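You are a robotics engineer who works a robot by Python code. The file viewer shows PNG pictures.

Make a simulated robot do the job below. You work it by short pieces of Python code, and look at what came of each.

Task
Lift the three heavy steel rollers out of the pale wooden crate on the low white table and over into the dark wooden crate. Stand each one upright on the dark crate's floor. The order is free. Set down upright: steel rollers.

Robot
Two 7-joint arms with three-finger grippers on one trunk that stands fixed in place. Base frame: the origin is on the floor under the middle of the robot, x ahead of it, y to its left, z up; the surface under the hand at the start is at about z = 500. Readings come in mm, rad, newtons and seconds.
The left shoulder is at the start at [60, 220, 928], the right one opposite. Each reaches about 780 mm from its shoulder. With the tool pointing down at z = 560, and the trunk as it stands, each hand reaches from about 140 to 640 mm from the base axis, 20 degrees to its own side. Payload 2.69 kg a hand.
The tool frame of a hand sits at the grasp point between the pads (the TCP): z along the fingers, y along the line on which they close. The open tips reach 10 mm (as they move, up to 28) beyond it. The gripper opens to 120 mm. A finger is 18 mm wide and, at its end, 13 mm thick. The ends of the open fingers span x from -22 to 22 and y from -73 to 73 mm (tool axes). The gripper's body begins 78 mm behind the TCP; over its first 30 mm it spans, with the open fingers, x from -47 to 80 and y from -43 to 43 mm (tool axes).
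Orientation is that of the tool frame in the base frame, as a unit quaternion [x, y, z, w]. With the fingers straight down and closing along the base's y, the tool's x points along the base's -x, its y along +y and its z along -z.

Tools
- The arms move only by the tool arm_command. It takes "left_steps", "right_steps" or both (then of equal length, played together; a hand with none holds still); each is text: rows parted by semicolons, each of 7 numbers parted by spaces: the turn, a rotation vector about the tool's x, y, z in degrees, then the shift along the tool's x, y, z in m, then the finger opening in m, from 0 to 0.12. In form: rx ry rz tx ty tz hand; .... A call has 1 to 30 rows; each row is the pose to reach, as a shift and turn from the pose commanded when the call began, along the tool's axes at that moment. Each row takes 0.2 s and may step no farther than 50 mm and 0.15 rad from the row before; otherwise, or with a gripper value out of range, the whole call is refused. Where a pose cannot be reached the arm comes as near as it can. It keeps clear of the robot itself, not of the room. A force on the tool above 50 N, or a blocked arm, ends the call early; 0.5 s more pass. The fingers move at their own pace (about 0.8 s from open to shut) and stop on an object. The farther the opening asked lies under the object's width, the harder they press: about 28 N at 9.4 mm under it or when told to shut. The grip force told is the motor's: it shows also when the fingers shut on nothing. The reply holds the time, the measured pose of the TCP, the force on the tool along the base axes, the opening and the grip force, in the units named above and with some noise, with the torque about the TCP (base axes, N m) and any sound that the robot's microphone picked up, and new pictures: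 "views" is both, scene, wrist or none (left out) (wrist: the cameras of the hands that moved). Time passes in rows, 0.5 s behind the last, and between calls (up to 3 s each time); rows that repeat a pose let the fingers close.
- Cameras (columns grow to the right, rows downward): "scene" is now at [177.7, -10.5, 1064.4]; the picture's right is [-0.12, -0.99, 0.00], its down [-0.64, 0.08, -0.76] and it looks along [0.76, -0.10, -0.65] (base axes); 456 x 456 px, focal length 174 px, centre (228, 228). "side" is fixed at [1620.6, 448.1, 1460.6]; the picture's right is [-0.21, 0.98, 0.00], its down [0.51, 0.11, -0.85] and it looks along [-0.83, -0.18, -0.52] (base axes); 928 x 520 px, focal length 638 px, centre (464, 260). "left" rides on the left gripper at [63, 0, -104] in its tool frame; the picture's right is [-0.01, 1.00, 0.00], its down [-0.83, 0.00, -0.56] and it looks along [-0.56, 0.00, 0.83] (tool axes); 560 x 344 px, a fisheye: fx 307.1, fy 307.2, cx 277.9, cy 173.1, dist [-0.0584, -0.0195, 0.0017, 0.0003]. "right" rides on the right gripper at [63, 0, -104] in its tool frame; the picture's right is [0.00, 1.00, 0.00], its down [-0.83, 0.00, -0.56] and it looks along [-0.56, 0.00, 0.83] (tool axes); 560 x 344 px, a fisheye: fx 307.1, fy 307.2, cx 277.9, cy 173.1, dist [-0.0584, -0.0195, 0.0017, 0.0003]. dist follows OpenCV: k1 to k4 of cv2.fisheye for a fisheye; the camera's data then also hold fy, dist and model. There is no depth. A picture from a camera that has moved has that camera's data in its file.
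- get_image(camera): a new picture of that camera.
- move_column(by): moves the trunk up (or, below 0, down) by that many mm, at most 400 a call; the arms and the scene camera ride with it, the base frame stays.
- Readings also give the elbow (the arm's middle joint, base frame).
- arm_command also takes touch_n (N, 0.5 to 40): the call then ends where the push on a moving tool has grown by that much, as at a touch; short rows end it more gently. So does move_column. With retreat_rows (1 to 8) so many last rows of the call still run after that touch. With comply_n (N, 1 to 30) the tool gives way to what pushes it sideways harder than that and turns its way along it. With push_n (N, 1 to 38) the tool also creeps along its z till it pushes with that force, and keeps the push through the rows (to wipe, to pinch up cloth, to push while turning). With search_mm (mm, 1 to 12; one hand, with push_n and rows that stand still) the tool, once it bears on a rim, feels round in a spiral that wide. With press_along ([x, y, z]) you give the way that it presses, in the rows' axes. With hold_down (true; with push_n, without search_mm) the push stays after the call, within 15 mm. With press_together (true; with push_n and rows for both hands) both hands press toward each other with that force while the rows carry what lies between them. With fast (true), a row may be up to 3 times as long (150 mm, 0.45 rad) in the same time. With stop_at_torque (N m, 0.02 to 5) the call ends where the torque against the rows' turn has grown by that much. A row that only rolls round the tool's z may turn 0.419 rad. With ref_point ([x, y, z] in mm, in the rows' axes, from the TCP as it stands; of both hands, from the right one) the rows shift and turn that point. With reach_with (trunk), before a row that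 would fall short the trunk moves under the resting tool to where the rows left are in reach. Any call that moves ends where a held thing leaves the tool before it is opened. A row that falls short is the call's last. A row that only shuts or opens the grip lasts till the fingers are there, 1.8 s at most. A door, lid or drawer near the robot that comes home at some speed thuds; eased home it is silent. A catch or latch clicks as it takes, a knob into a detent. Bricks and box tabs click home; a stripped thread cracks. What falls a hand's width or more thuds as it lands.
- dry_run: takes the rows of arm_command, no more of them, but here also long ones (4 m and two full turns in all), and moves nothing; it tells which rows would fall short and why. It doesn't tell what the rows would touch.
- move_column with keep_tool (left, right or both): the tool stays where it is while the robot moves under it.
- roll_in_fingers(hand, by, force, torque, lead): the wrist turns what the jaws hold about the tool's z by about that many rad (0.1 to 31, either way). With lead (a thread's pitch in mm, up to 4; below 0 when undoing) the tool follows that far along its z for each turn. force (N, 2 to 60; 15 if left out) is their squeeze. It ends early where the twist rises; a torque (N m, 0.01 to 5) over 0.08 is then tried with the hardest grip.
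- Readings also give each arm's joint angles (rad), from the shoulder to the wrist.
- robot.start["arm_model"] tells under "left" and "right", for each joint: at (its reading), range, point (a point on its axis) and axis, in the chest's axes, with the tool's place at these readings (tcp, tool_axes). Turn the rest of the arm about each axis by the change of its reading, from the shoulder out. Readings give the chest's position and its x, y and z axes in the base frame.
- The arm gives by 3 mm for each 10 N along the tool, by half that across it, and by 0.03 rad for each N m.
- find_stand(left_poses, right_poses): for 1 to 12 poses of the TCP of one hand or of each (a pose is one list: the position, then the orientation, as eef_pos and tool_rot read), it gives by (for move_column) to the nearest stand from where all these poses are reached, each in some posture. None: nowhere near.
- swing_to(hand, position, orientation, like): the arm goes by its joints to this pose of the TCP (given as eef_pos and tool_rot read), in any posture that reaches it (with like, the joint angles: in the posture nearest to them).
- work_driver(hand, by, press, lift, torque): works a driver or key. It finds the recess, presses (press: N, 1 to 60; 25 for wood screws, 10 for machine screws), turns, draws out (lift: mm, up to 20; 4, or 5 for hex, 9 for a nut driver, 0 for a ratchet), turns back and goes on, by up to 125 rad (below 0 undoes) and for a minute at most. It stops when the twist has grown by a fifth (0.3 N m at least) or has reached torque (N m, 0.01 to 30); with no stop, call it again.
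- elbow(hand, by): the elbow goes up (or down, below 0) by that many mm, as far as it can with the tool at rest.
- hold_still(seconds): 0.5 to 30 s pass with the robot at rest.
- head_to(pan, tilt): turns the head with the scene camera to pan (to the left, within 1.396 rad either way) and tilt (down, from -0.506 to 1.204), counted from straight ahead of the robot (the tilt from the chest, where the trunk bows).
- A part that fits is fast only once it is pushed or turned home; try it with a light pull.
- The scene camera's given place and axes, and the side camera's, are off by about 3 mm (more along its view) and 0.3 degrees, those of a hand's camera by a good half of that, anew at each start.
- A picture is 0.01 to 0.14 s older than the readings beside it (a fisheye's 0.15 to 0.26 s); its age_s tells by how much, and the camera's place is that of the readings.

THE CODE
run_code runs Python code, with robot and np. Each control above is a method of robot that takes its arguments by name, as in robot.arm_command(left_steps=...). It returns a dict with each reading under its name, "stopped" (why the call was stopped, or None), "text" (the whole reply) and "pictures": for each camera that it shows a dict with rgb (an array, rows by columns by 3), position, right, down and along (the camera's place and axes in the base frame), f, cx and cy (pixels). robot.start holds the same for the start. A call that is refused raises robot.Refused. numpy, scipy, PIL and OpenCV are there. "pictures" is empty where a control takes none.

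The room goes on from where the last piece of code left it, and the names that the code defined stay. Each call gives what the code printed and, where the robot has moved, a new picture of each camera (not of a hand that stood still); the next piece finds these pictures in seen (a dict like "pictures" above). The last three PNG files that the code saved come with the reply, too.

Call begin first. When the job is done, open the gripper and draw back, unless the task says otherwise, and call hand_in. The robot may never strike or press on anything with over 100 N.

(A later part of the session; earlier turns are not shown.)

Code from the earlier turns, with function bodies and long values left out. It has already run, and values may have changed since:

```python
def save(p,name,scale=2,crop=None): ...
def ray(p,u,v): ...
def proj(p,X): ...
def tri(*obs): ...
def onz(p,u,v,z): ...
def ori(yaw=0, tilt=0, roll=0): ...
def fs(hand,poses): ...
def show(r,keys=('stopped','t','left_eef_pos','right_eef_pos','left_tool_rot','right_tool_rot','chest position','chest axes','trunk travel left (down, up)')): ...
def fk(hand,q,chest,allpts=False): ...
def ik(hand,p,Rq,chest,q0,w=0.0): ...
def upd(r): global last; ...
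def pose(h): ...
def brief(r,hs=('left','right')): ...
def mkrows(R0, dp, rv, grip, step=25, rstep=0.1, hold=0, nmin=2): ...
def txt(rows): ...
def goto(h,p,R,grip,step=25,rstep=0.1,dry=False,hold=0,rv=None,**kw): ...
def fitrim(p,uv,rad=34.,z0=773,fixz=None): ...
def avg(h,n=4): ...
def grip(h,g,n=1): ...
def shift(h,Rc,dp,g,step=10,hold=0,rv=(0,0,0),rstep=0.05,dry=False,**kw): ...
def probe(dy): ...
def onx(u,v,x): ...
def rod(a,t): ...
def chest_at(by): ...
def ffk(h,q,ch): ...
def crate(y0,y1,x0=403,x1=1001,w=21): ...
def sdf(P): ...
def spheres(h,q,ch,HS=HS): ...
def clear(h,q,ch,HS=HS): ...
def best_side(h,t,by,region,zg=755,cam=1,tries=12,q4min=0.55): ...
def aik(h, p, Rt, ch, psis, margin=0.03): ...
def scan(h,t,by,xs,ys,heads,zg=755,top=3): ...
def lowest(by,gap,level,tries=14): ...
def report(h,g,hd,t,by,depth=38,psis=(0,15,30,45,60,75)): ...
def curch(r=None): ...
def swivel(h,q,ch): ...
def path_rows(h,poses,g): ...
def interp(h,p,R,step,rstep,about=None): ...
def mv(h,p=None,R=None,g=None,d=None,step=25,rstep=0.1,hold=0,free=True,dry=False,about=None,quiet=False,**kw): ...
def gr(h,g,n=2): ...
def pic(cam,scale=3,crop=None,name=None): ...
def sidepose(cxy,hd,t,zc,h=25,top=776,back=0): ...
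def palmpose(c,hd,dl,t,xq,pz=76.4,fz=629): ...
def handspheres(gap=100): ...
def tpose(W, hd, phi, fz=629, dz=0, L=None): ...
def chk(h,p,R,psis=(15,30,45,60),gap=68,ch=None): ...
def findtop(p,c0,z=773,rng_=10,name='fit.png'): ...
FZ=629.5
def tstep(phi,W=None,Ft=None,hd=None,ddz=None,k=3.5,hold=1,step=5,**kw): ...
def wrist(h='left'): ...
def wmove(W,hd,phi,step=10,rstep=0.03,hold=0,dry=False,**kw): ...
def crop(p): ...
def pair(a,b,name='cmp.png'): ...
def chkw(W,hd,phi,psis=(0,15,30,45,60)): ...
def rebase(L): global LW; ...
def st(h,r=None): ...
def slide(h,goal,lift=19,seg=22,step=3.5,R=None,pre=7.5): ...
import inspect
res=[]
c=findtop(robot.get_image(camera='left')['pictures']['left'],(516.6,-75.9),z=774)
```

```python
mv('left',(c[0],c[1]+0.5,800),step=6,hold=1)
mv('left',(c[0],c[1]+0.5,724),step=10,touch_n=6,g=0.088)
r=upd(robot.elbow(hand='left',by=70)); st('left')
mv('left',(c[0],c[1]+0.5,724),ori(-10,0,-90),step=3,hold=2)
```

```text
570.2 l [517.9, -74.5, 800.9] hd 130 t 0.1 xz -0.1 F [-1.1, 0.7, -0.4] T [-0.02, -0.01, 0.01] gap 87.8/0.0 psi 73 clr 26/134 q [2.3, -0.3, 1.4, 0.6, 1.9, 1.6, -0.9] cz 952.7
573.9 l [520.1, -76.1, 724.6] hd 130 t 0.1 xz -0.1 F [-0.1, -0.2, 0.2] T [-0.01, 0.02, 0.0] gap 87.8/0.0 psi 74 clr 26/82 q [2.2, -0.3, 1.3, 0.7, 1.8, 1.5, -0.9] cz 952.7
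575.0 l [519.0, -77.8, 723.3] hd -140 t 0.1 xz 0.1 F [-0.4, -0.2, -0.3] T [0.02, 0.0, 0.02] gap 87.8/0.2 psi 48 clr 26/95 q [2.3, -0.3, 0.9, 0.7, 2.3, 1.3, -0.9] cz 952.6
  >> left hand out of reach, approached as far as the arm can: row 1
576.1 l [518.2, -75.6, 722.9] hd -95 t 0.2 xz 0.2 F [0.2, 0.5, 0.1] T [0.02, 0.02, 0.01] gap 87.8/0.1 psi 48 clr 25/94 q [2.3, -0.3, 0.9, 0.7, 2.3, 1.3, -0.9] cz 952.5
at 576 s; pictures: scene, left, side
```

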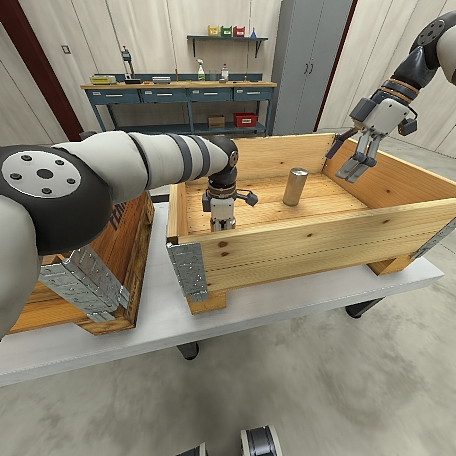

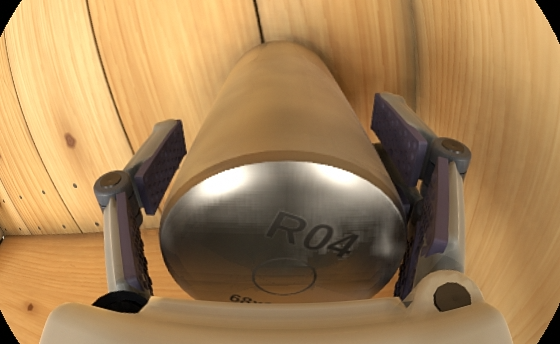

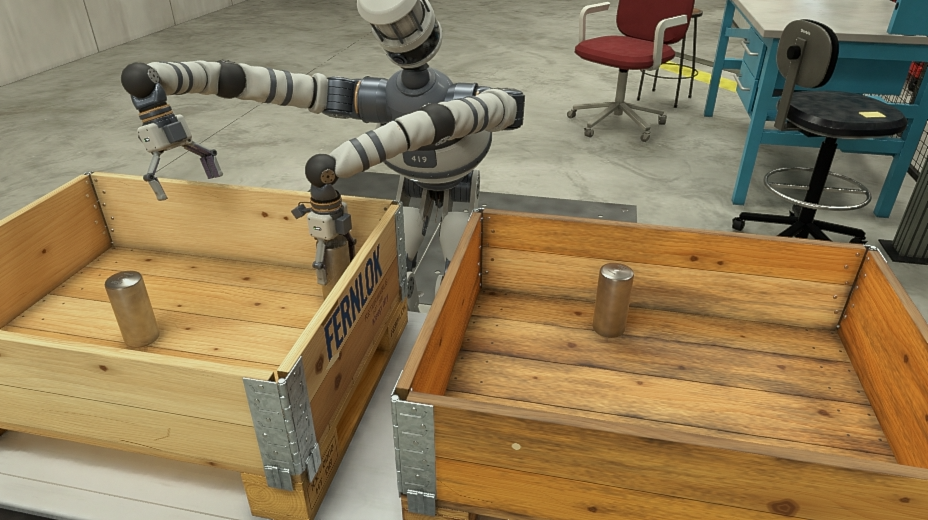

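```python
mv('left',(c[0],c[1]+0.7,724.6),ori(-10,0,-90),step=3,hold=2)
gr('left',0.0)
r=upd(robot.hold_still(seconds=0.6)); st('left'); print(FZ)
```

```text
577.2 l [517.8, -75.4, 724.4] hd -95 t 0.2 xz 0.2 F [-0.2, -0.2, 0.2] T [0.0, -0.01, 0.0] gap 87.8/0.1 psi 48 clr 25/95 q [2.3, -0.3, 0.9, 0.7, 2.3, 1.3, -0.9] cz 952.5
578.5 l [516.9, -76.0, 724.7] hd -95 t 0.2 xz 0.2 F [-7.5, 0.6, 0.3] T [-0.36, -0.4, -0.06] gap 67.0/27.8 psi 48 clr 33/95 q [2.3, -0.3, 0.9, 0.7, 2.3, 1.3, -0.9] cz 952.5
579.1 l [516.9, -76.0, 724.7] hd -95 t 0.2 xz 0.2 F [-6.8, -0.6, 2.7] T [0.65, 0.12, 0.22] gap 67.0/27.7 psi 48 clr 33/95 q [2.3, -0.3, 0.9, 0.7, 2.3, 1.3, -0.9] cz 952.5
629.5
at 579 s; pictures: scene, left, side
```

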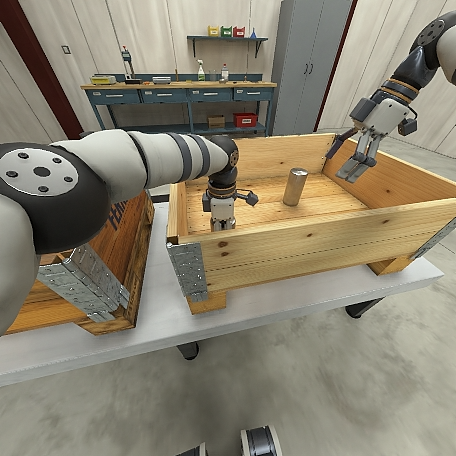

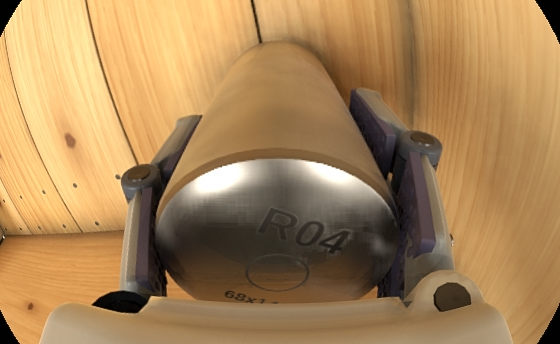

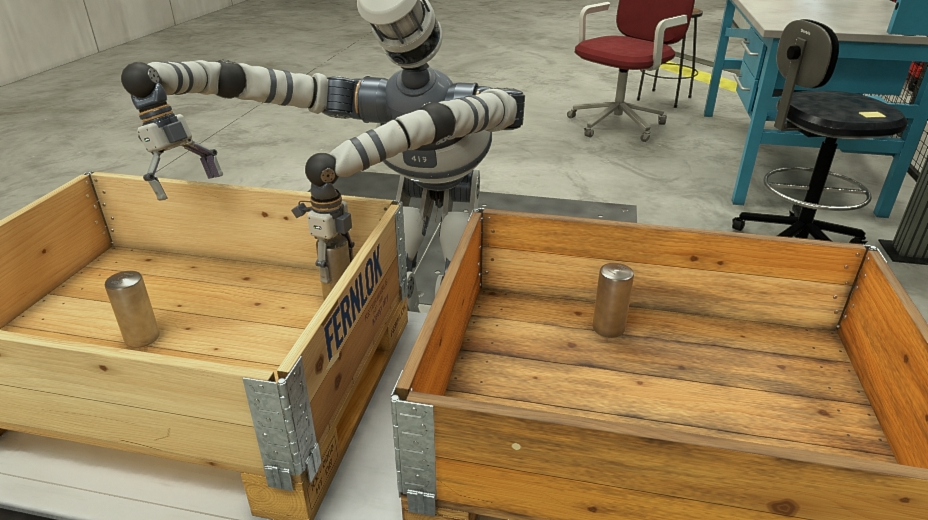

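```python
LW=95.
T=dict(dz=0.,phi=0.,W=np.array([517.0,-75.8]),hd=-10.)
tstep(0,ddz=5);tstep(0,ddz=3.0)
W0=T['W'].copy(); W1=np.array([502.,-54.])
for phi in (3,6,10,14,18,22):
    r=tstep(phi,W=W0+(W1-W0)*min(1,phi/18),Ft=21)
    if r['stopped'] or np.linalg.norm(r['left_contact_force'][:2])>14: print('halt'); break
```

```text
phi 0 dz 5.0 | 580.4 l [515.8, -76.6, 723.2] hd 40 t 0.1 xz -0.1 F [1.3, 0.1, -15.3] T [-0.3, 0.37, 0.13] gap 67.0/27.7 psi 48 clr 34/97 q [2.3, -0.3, 0.9, 0.7, 2.3, 1.3, -0.9] cz 952.6
phi 0 dz 8.0 | 581.2 l [516.1, -76.7, 723.3] hd -140 t 0.1 xz 0.1 F [-2.3, -3.4, -20.1] T [0.1, -0.26, -0.02] gap 67.0/27.2 psi 48 clr 35/97 q [2.3, -0.3, 0.9, 0.7, 2.3, 1.3, -0.9] cz 952.6
phi 3 dz 8.3 | 582.5 l [520.5, -75.0, 725.5] hd -39 t 0.6 xz 0.3 F [-7.5, -4.1, -20.9] T [0.02, 1.12, 0.21] gap 67.0/27.8 psi 48 clr 39/98 q [2.3, -0.3, 0.9, 0.7, 2.3, 1.3, -0.9] cz 952.7
phi 6 dz 8.3 | 583.8 l [529.6, -72.6, 727.7] hd -15 t 3.2 xz 0.3 F [-5.6, -0.2, -19.7] T [0.14, 1.18, 0.0] gap 67.0/27.9 psi 47 clr 46/99 q [2.3, -0.3, 0.9, 0.7, 2.2, 1.3, -0.9] cz 952.6
phi 10 dz 8.7 | 585.6 l [543.5, -70.2, 729.8] hd -10 t 8.1 xz 0.0 F [-5.5, 0.2, -20.3] T [0.08, 0.95, -0.01] gap 67.0/28.0 psi 46 clr 50/101 q [2.4, -0.3, 0.9, 0.8, 2.2, 1.2, -0.8] cz 952.7
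phi 14 dz 8.9 | 587.5 l [552.9, -68.4, 731.0] hd -12 t 11.3 xz 0.5 F [-7.6, -1.4, -20.4] T [0.03, 1.13, 0.04] gap 67.0/28.0 psi 45 clr 46/100 q [2.4, -0.2, 0.9, 0.9, 2.2, 1.1, -0.8] cz 952.6
phi 18 dz 9.0 | 588.9 l [565.3, -66.2, 730.9] hd -11 t 15.9 xz 0.2 F [-6.7, -1.0, -18.8] T [-0.02, 0.87, 0.04] gap 67.0/27.5 psi 43 clr 43/98 q [2.4, -0.2, 0.9, 0.9, 2.1, 1.0, -0.7] cz 952.7
phi 22 dz 9.7 | 590.7 l [581.2, -67.8, 732.3] hd -10 t 20.3 xz 0.0 F [-6.5, 0.2, -19.7] T [0.06, 0.76, 0.02] gap 67.0/27.4 psi 42 clr 43/93 q [2.4, -0.2, 0.9, 0.9, 2.1, 0.9, -0.7] cz 952.7
at 591 s; pictures: scene, left, side
```

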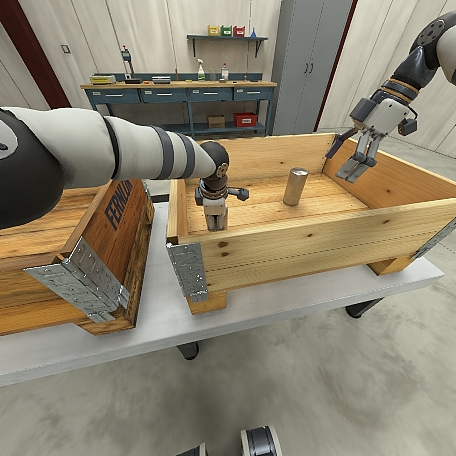

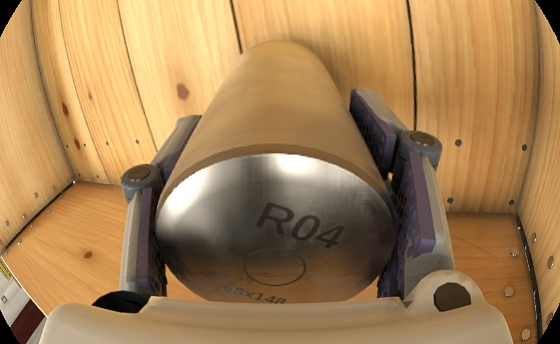

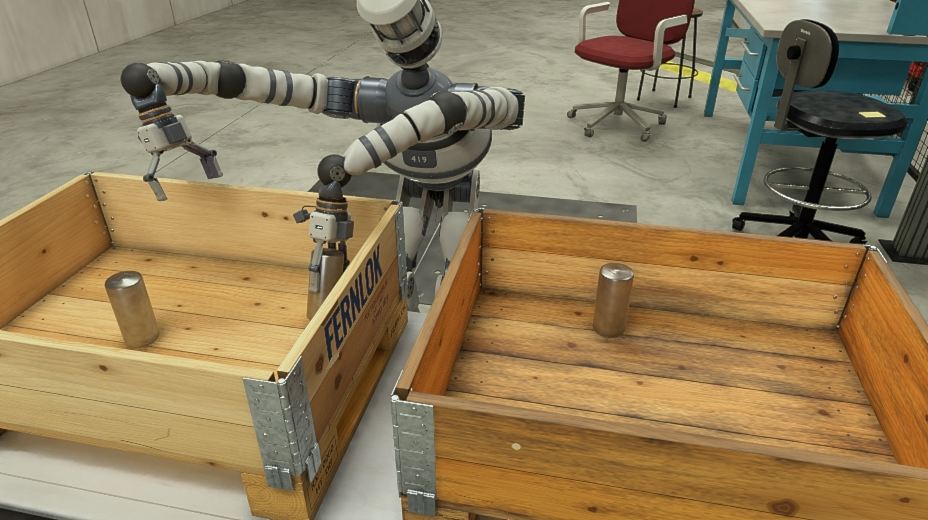

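```python
for phi in (26,30,34,38,42,46,50,53):
    r=tstep(phi,Ft=21)
    if r['stopped'] or np.linalg.norm(r['left_contact_force'][:2])>14: print('halt'); break
```

```text
phi 26 dz 10.0 | 592.1 l [594.2, -71.4, 731.3] hd -10 t 24.3 xz -0.3 F [-7.0, -0.2, -18.7] T [0.1, 0.9, -0.02] gap 67.0/27.3 psi 40 clr 44/89 q [2.4, -0.2, 0.8, 0.9, 2.0, 0.9, -0.7] cz 952.7
phi 30 dz 10.7 | 593.6 l [609.6, -72.5, 730.8] hd -10 t 28.9 xz 0.0 F [-4.7, 0.0, -20.8] T [0.06, 0.49, -0.01] gap 67.0/27.3 psi 38 clr 44/82 q [2.4, -0.2, 0.8, 1.0, 2.0, 0.8, -0.6] cz 952.6
phi 34 dz 10.7 | 595.4 l [622.3, -76.8, 730.8] hd -10 t 32.9 xz 0.0 F [-1.8, 1.8, -33.4] T [0.06, 0.25, 0.03] gap 67.0/27.9 psi 36 clr 45/77 q [2.4, -0.3, 0.8, 0.9, 1.9, 0.7, -0.5] cz 952.9
phi 38 dz 8.2 | 597.1 l [634.5, -78.5, 731.0] hd -10 t 37.2 xz -0.0 F [-2.4, 0.3, -23.9] T [0.06, 0.3, -0.02] gap 67.0/27.7 psi 33 clr 45/69 q [2.4, -0.3, 0.7, 1.0, 1.8, 0.7, -0.5] cz 953.0
phi 42 dz 7.4 | 598.6 l [646.7, -80.0, 727.1] hd -10 t 41.4 xz 0.2 F [-2.9, 0.0, -21.8] T [0.07, 0.14, 0.06] gap 67.0/27.8 psi 33 clr 45/58 q [2.4, -0.3, 0.7, 1.0, 1.7, 0.6, -0.3] cz 953.1
phi 46 dz 7.2 | 600.7 l [654.8, -83.1, 724.7] hd -10 t 45.5 xz -0.0 F [-6.0, 0.8, -21.4] T [0.08, 0.28, 0.04] gap 67.0/27.7 psi 35 clr 45/48 q [2.4, -0.3, 0.7, 1.0, 1.5, 0.6, -0.2] cz 943.6
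phi 50 dz 7.1 | 602.2 l [666.7, -83.8, 722.2] hd -10 t 49.6 xz 0.1 F [-6.0, 1.5, -20.7] T [0.06, 0.21, -0.01] gap 67.0/27.7 psi 35 clr 40/36 q [2.4, -0.3, 0.7, 0.9, 1.4, 0.6, -0.1] cz 943.6
phi 53 dz 7.2 | 603.6 l [673.7, -86.5, 718.4] hd -10 t 52.9 xz -0.3 F [-4.8, 0.0, -21.1] T [0.08, 0.12, 0.03] gap 67.0/27.8 psi 39 clr 35/25 q [2.3, -0.3, 0.7, 0.9, 1.2, 0.6, 0.0] cz 943.6
at 604 s; pictures: scene, left, side
```

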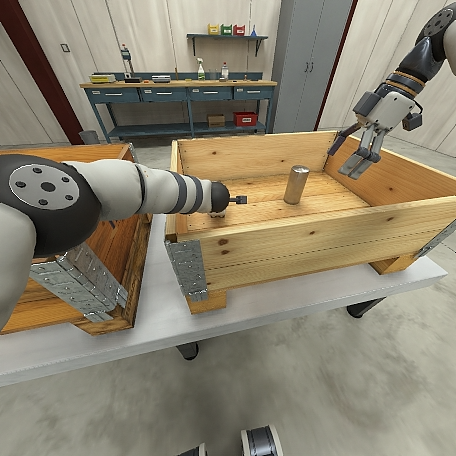

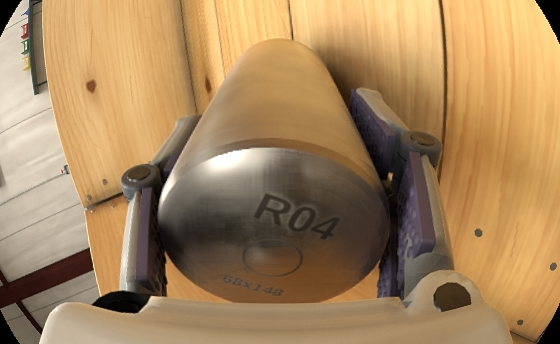

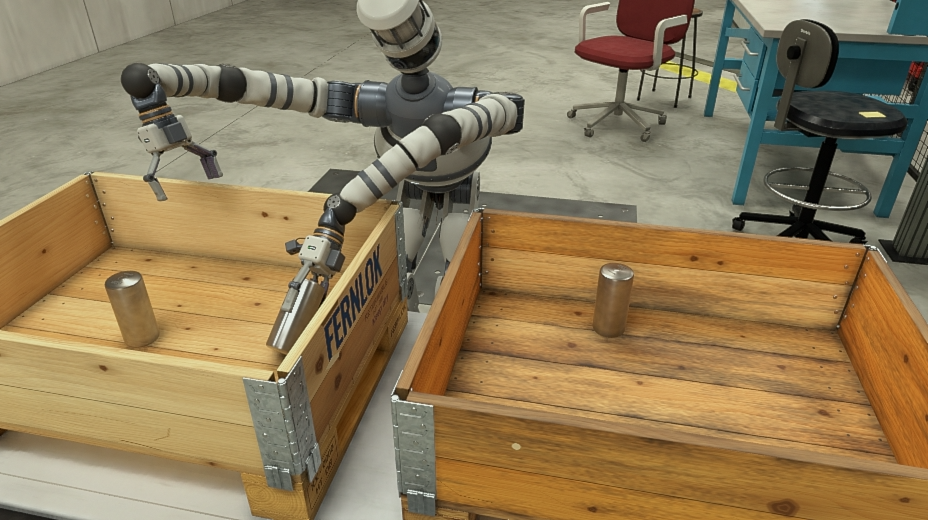

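```python
im0=robot.get_image(camera='left')['pictures']['left']
for phi,Ft in ((55,21),(57,24),(58.5,24)):
    r=tstep(phi,Ft=Ft)
    if r['stopped'] or np.linalg.norm(r['left_contact_force'][:2])>14: print('halt'); break
else:
    for i in range(9):
        r=tstep(58.5,ddz=1.8,hold=2)
        if r['stopped'] or r['left_contact_force'][2]<-39.5: break
im1=robot.get_image(camera='left')['pictures']['left']
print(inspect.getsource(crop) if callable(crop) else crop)
```

```text
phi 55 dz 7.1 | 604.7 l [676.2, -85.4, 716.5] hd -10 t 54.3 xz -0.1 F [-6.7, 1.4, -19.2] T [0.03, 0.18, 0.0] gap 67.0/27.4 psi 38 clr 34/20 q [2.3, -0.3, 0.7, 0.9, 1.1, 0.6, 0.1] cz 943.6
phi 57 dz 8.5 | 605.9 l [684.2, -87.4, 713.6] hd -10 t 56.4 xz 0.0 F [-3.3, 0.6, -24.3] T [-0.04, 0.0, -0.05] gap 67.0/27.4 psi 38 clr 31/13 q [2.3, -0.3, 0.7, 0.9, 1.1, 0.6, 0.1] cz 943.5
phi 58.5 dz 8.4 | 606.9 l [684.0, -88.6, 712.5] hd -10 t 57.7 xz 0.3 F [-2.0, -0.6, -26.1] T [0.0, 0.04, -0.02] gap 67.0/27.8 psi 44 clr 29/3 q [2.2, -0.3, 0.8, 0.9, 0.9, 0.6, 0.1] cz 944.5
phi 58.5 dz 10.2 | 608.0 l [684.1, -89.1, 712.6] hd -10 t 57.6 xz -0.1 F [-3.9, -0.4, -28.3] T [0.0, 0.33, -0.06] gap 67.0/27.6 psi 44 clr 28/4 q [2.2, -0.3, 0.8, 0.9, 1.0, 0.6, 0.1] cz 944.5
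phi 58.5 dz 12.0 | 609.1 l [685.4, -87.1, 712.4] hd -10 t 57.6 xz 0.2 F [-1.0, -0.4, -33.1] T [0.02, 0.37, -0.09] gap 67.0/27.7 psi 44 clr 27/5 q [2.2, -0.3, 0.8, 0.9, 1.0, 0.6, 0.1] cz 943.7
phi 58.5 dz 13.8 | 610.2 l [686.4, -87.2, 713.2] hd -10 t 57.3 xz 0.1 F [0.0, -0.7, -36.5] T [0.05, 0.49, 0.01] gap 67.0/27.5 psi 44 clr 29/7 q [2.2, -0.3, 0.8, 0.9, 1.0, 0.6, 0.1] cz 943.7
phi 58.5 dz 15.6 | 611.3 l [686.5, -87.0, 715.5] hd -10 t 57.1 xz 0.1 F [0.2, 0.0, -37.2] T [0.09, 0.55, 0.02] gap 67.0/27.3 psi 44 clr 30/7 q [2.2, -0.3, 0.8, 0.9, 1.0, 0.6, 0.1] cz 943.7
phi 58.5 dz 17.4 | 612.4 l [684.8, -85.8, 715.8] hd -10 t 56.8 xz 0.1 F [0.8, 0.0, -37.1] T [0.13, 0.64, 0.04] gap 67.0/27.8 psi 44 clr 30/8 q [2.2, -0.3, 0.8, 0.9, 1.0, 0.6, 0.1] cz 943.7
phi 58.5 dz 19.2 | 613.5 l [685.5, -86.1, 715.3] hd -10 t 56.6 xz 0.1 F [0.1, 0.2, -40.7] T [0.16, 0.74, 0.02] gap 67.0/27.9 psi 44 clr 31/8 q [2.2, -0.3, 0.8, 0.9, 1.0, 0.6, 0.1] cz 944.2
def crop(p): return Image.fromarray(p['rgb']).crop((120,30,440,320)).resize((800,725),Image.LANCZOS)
at 614 s; pictures: scene, left, side
```

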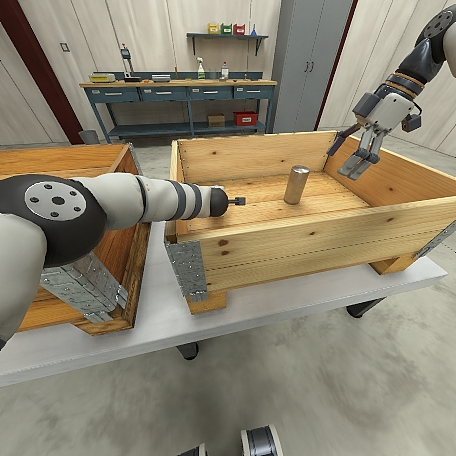

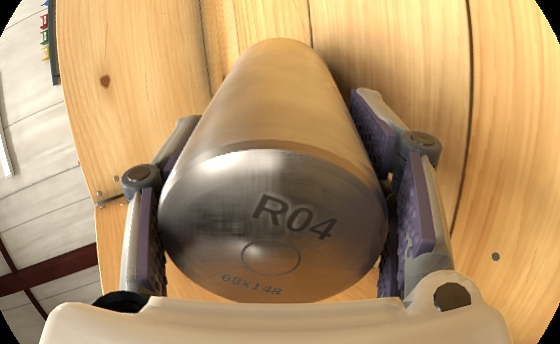

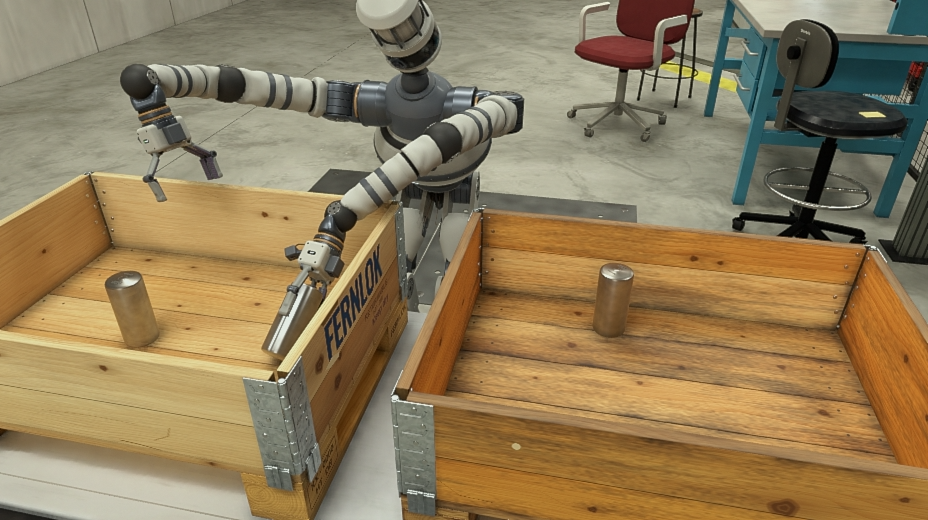

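```python
print(wrist())
for W,phi in (((501,-53,845),65),((496,-47,851),73),((491,-41,857),81)):
    r=wmove(W,-10,phi,step=3,rstep=0.012,hold=1)
    if r['stopped']: break
im2=robot.get_image(camera='left')['pictures']['left']; pair(im1,im2)
```

```text
[502.         -54.         841.59520859]
616.4 l [695.8, -87.9, 743.6] hd -10 t 64.0 xz 0.2 F [-1.0, 0.2, -40.2] T [0.18, 0.87, 0.03] gap 67.0/28.2 psi 42 clr 44/12 q [2.3, -0.3, 0.8, 0.9, 0.8, 0.7, 0.3] cz 944.2
619.7 l [702.9, -83.9, 780.6] hd -10 t 72.2 xz 0.2 F [-0.3, 0.7, -41.8] T [0.21, 0.94, -0.01] gap 67.0/28.2 psi 41 clr 40/15 q [2.3, -0.2, 0.8, 1.0, 0.6, 0.7, 0.5] cz 944.2
623.3 l [705.3, -80.0, 813.5] hd -10 t 80.4 xz 0.3 F [0.0, 0.4, -42.2] T [0.2, 0.96, 0.02] gap 67.0/27.7 psi 41 clr 37/17 q [2.3, -0.2, 0.8, 1.1, 0.4, 0.8, 0.6] cz 944.2
at 623 s; pictures: scene, left, side, cmp.png
```

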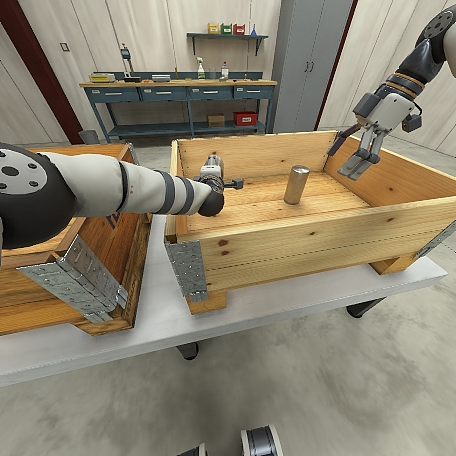

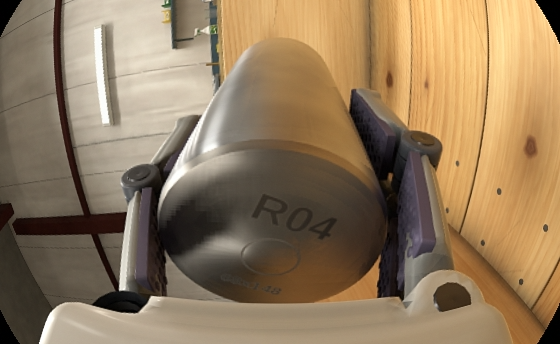

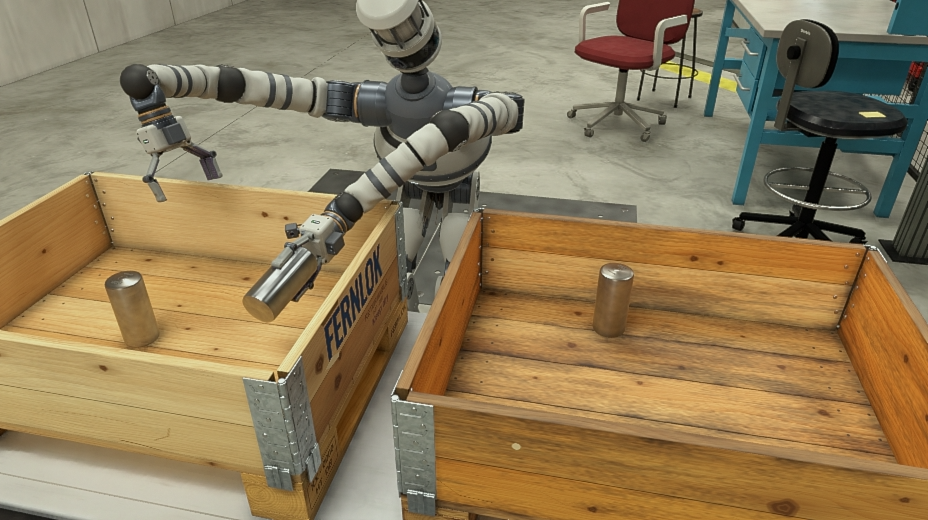

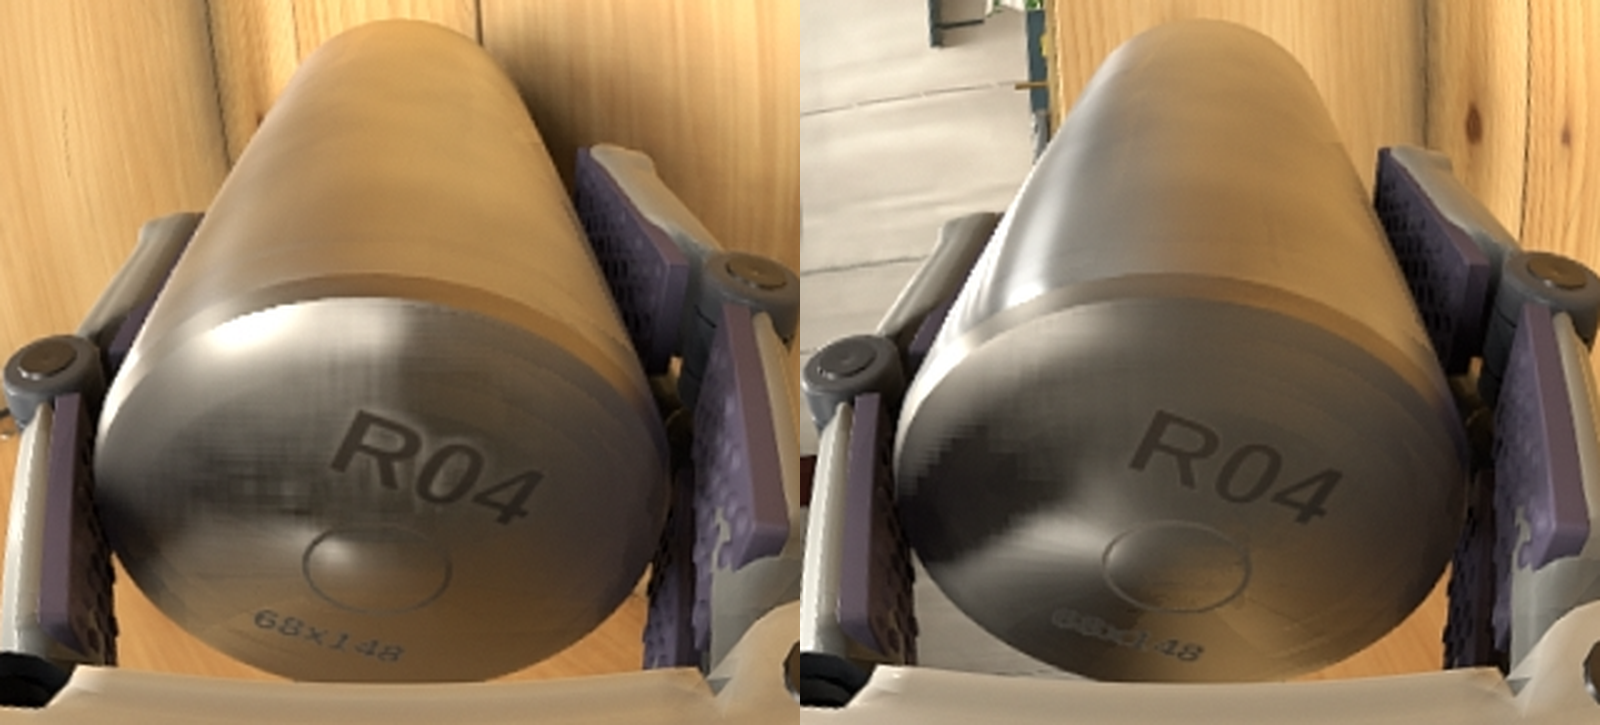

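```python
for W,hd,phi,stp in (((480,-35,912),-10,83,4),((467,-5,955),-8,84,4),((463,95,955),3,84,7),((475,200,955),16,84,7),((510,305,950),32,84,7)):
    r=wmove(W,hd,phi,step=stp,rstep=0.02,hold=1)
    if r['stopped'] or abs(r['left_finger_gap']-67)>1.5: print('halt'); break
im3=robot.get_image(camera='left')['pictures']['left']; pair(im2,im3)
```

```text
627.1 l [697.8, -73.4, 876.6] hd -10 t 82.0 xz 0.3 F [-0.2, 0.3, -40.7] T [0.19, 0.95, -0.02] gap 67.0/27.6 psi 40 clr 56/58 q [2.5, -0.1, 0.8, 1.2, 0.4, 0.9, 0.6] cz 944.2
631.2 l [684.6, -36.6, 922.8] hd -8 t 83.1 xz 0.1 F [-1.1, -1.0, -40.6] T [0.15, 0.95, -0.05] gap 67.0/28.3 psi 39 clr 58/86 q [2.6, -0.0, 0.8, 1.4, 0.5, 0.9, 0.6] cz 944.2
636.2 l [682.1, 106.6, 923.5] hd 3 t 83.2 xz 0.1 F [1.0, 0.4, -41.1] T [-0.05, 1.04, 0.0] gap 67.0/28.0 psi 40 clr 53/90 q [2.7, 0.2, 0.7, 1.7, 0.4, 1.0, 0.6] cz 945.3
641.5 l [685.8, 260.9, 921.8] hd 16 t 83.0 xz -0.0 F [-0.4, -0.1, -40.3] T [-0.26, 0.95, -0.03] gap 67.0/27.6 psi 40 clr 38/83 q [2.8, 0.4, 0.6, 1.7, 0.4, 1.0, 0.6] cz 942.1
647.0 l [696.7, 422.5, 916.7] hd 32 t 82.9 xz 0.1 F [0.3, 0.5, -42.0] T [-0.54, 0.82, -0.01] gap 67.0/27.8 psi 41 clr 100/98 q [2.8, 0.6, 0.5, 1.4, 0.5, 0.9, 0.6] cz 942.6
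at 647 s; pictures: scene, left, side, cmp.png
```

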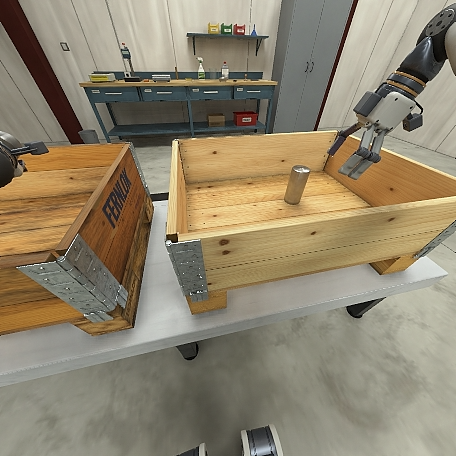

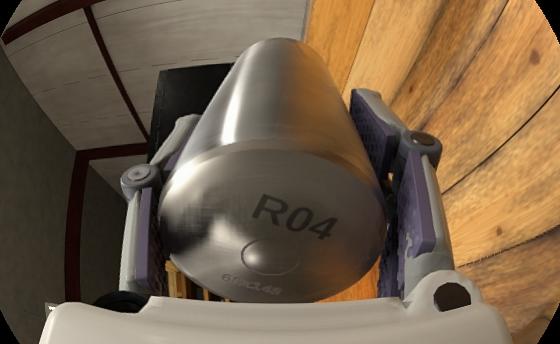

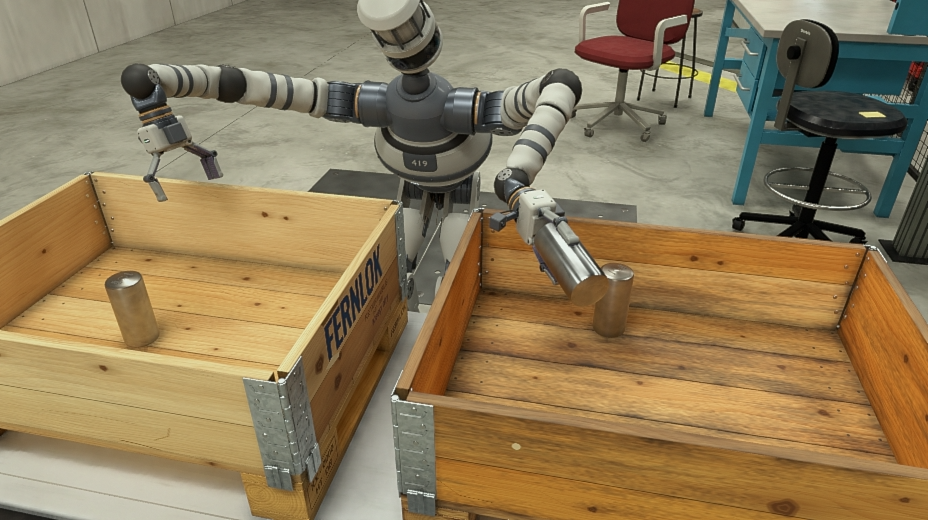

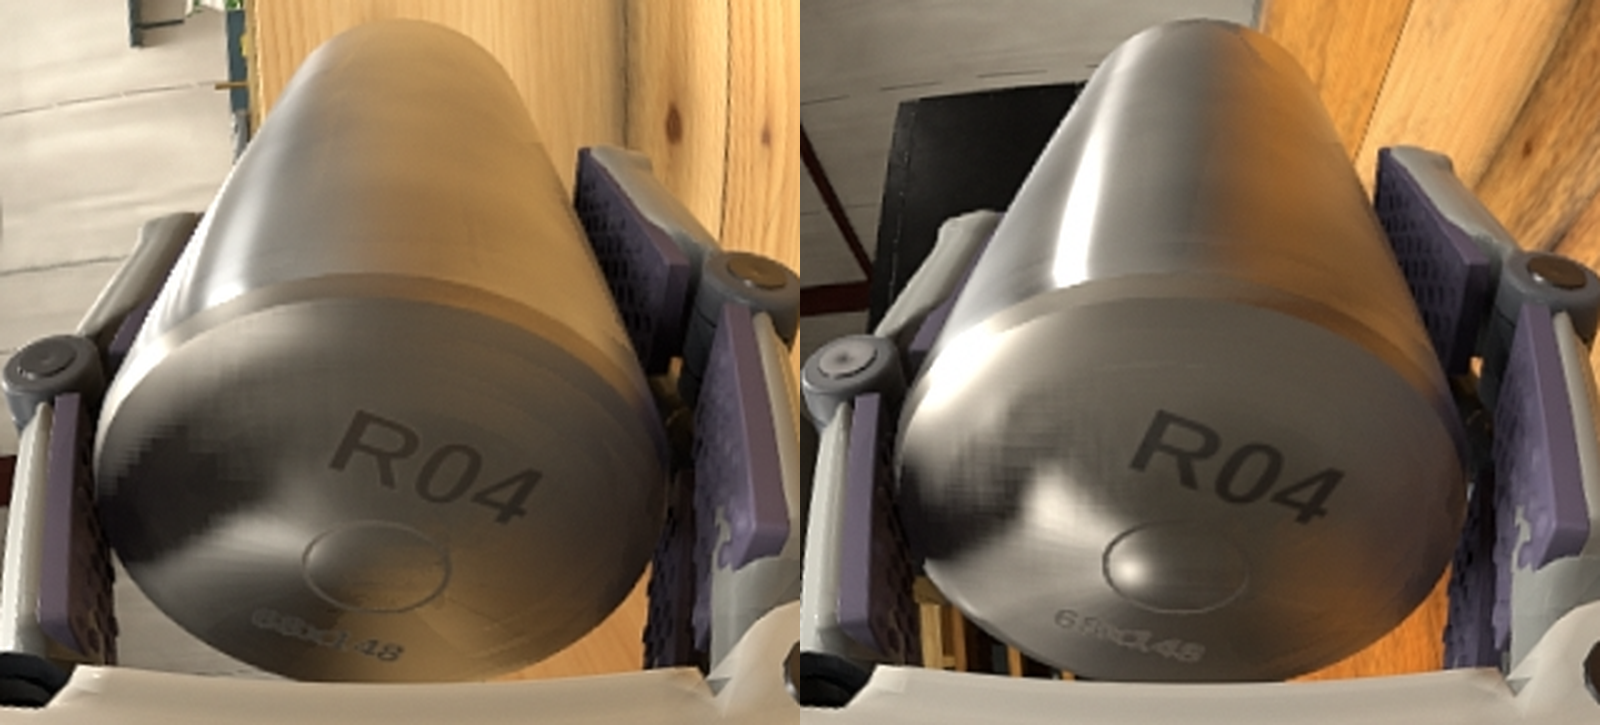

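```python
for W,hd,phi,stp in (((535,320,886),35,82,4),((546,326,846),35,79,3)):
    r=wmove(W,hd,phi,step=stp,rstep=0.015,hold=1)
    if r['stopped'] or abs(r['left_finger_gap']-67)>1.5: print('halt'); break
def mwrist():
    p,R=pose('left'); return p-220.3*R.as_matrix()[:,2]
print(mwrist())
chkw((546,326,810),35,62,psis=(25,35,45,55))
chkw((552,326,815),35,61,psis=(25,35,45,55))
```

```text
651.9 l [714.4, 444.9, 844.0] hd 35 t 81.3 xz 0.1 F [-0.7, 0.5, -40.6] T [-0.53, 0.8, 0.01] gap 67.0/27.8 psi 38 clr 63/61 q [2.5, 0.5, 0.5, 1.3, 0.4, 0.9, 0.7] cz 942.6
656.1 l [722.4, 448.6, 793.2] hd 35 t 78.2 xz -0.1 F [-0.2, -0.6, -41.0] T [-0.54, 0.79, -0.02] gap 67.0/27.6 psi 36 clr 56/37 q [2.4, 0.5, 0.5, 1.1, 0.5, 0.8, 0.7] cz 942.6
[545.65996496 325.10210199 838.40308839]
(546, 326, 810) 35 62
     (25, 22, 24, [2.35, 0.42, 0.33, 1.08, 0.8, 0.62, 0.6])
     (35, 22, 18, [2.32, 0.5, 0.5, 1.08, 0.74, 0.69, 0.49])
     (45, 22, 12, [2.26, 0.57, 0.68, 1.08, 0.68, 0.75, 0.39])
     (55, 22, 2, [2.19, 0.63, 0.87, 1.08, 0.6, 0.81, 0.28])
(552, 326, 815) 35 61
     (25, 24, 29, [2.35, 0.41, 0.33, 1.04, 0.87, 0.6, 0.53])
     (35, 24, 23, [2.31, 0.48, 0.5, 1.04, 0.8, 0.67, 0.43])
     (45, 24, 16, [2.26, 0.55, 0.68, 1.04, 0.73, 0.73, 0.33])
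     (55, 24, 7, [2.19, 0.61, 0.88, 1.04, 0.66, 0.79, 0.23])
at 656 s; pictures: scene, left, side
```

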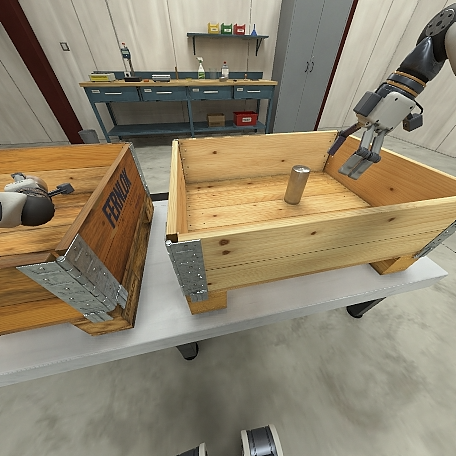

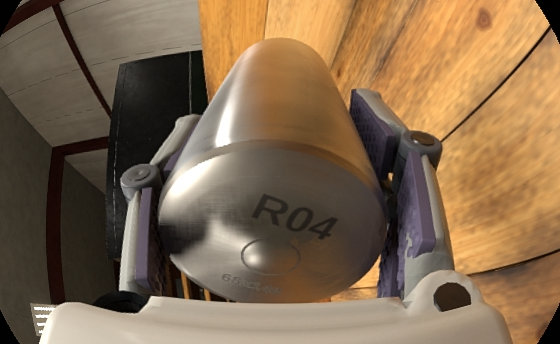

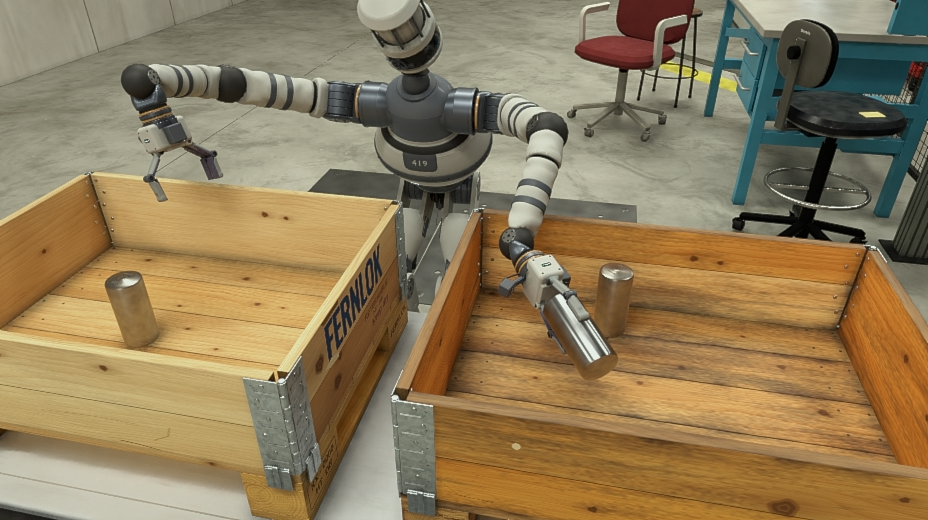

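```python
r=wmove((549,326,818),35,73,step=2.5,rstep=0.012,hold=1)
if not r['stopped']: r=wmove((549,326,817),35,66,step=2.5,rstep=0.008,hold=1)
phi=66;z=817
while not r['stopped'] and r['left_contact_force'][2]<-30 and phi>58:
    phi-=0.5; z-=0.3
    r=wmove((549,326,z),35,phi,step=1,rstep=0.004,hold=2)
print(phi,z,mwrist())
im4=robot.get_image(camera='left')['pictures']['left']; pair(im3,im4)
```

```text
661.2 l [721.5, 445.7, 742.7] hd 35 t 72.2 xz 0.1 F [0.1, -0.5, -41.7] T [-0.53, 0.75, 0.01] gap 67.0/27.8 psi 35 clr 56/19 q [2.3, 0.5, 0.5, 1.1, 0.5, 0.8, 0.6] cz 942.6
665.4 l [712.3, 440.5, 719.6] hd 35 t 65.3 xz -0.1 F [0.2, -0.2, -40.9] T [-0.49, 0.72, -0.03] gap 67.0/27.8 psi 35 clr 34/19 q [2.3, 0.5, 0.5, 1.1, 0.7, 0.7, 0.5] cz 942.6
666.9 l [712.3, 440.9, 715.5] hd 35 t 64.8 xz -0.1 F [0.7, -0.5, -41.1] T [-0.5, 0.69, 0.01] gap 67.0/28.1 psi 35 clr 31/18 q [2.3, 0.5, 0.5, 1.1, 0.7, 0.7, 0.5] cz 942.6
668.4 l [710.3, 439.7, 714.3] hd 35 t 64.5 xz -0.0 F [1.0, -0.1, -41.5] T [-0.51, 0.72, 0.0] gap 67.0/28.0 psi 35 clr 31/18 q [2.3, 0.5, 0.5, 1.1, 0.7, 0.7, 0.5] cz 942.7
670.0 l [708.7, 439.7, 712.6] hd 35 t 63.8 xz -0.2 F [-0.6, 0.3, -41.1] T [-0.49, 0.71, 0.0] gap 67.0/28.2 psi 35 clr 27/18 q [2.3, 0.5, 0.5, 1.1, 0.7, 0.7, 0.5] cz 942.6
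671.4 l [708.8, 438.2, 711.0] hd 35 t 63.4 xz 0.2 F [0.9, -0.4, -41.2] T [-0.5, 0.73, 0.01] gap 67.0/27.6 psi 35 clr 26/18 q [2.3, 0.5, 0.5, 1.1, 0.7, 0.7, 0.5] cz 942.6
672.9 l [709.0, 438.0, 707.5] hd 35 t 62.9 xz -0.2 F [-0.3, -0.7, -41.0] T [-0.49, 0.73, -0.02] gap 67.0/27.3 psi 35 clr 23/17 q [2.3, 0.5, 0.5, 1.1, 0.7, 0.7, 0.5] cz 942.6
674.4 l [707.8, 438.8, 708.4] hd 35 t 62.9 xz 0.1 F [0.7, 0.5, -38.2] T [-0.35, 0.54, 0.02] gap 67.0/27.6 psi 35 clr 24/17 q [2.3, 0.5, 0.5, 1.1, 0.7, 0.7, 0.5] cz 942.7
675.9 l [707.9, 436.9, 707.1] hd 35 t 62.9 xz -0.1 F [1.1, -0.1, -35.1] T [-0.2, 0.25, -0.05] gap 67.0/27.4 psi 35 clr 24/18 q [2.3, 0.5, 0.5, 1.1, 0.7, 0.7, 0.5] cz 942.7
677.4 l [706.6, 436.2, 707.1] hd 35 t 63.2 xz -0.1 F [1.5, 1.1, -32.2] T [-0.07, 0.14, 0.01] gap 67.0/28.0 psi 35 clr 23/16 q [2.3, 0.5, 0.5, 1.1, 0.7, 0.7, 0.5] cz 942.3
678.9 l [706.8, 435.7, 707.5] hd 35 t 63.0 xz -0.1 F [1.1, 1.3, -28.6] T [0.07, -0.07, 0.0] gap 67.0/27.8 psi 35 clr 22/16 q [2.3, 0.5, 0.5, 1.1, 0.7, 0.7, 0.5] cz 942.3
61.5 814.3000000000004 [545.99967205 322.99809458 807.36803816]
at 679 s; pictures: scene, left, side, cmp.png
```

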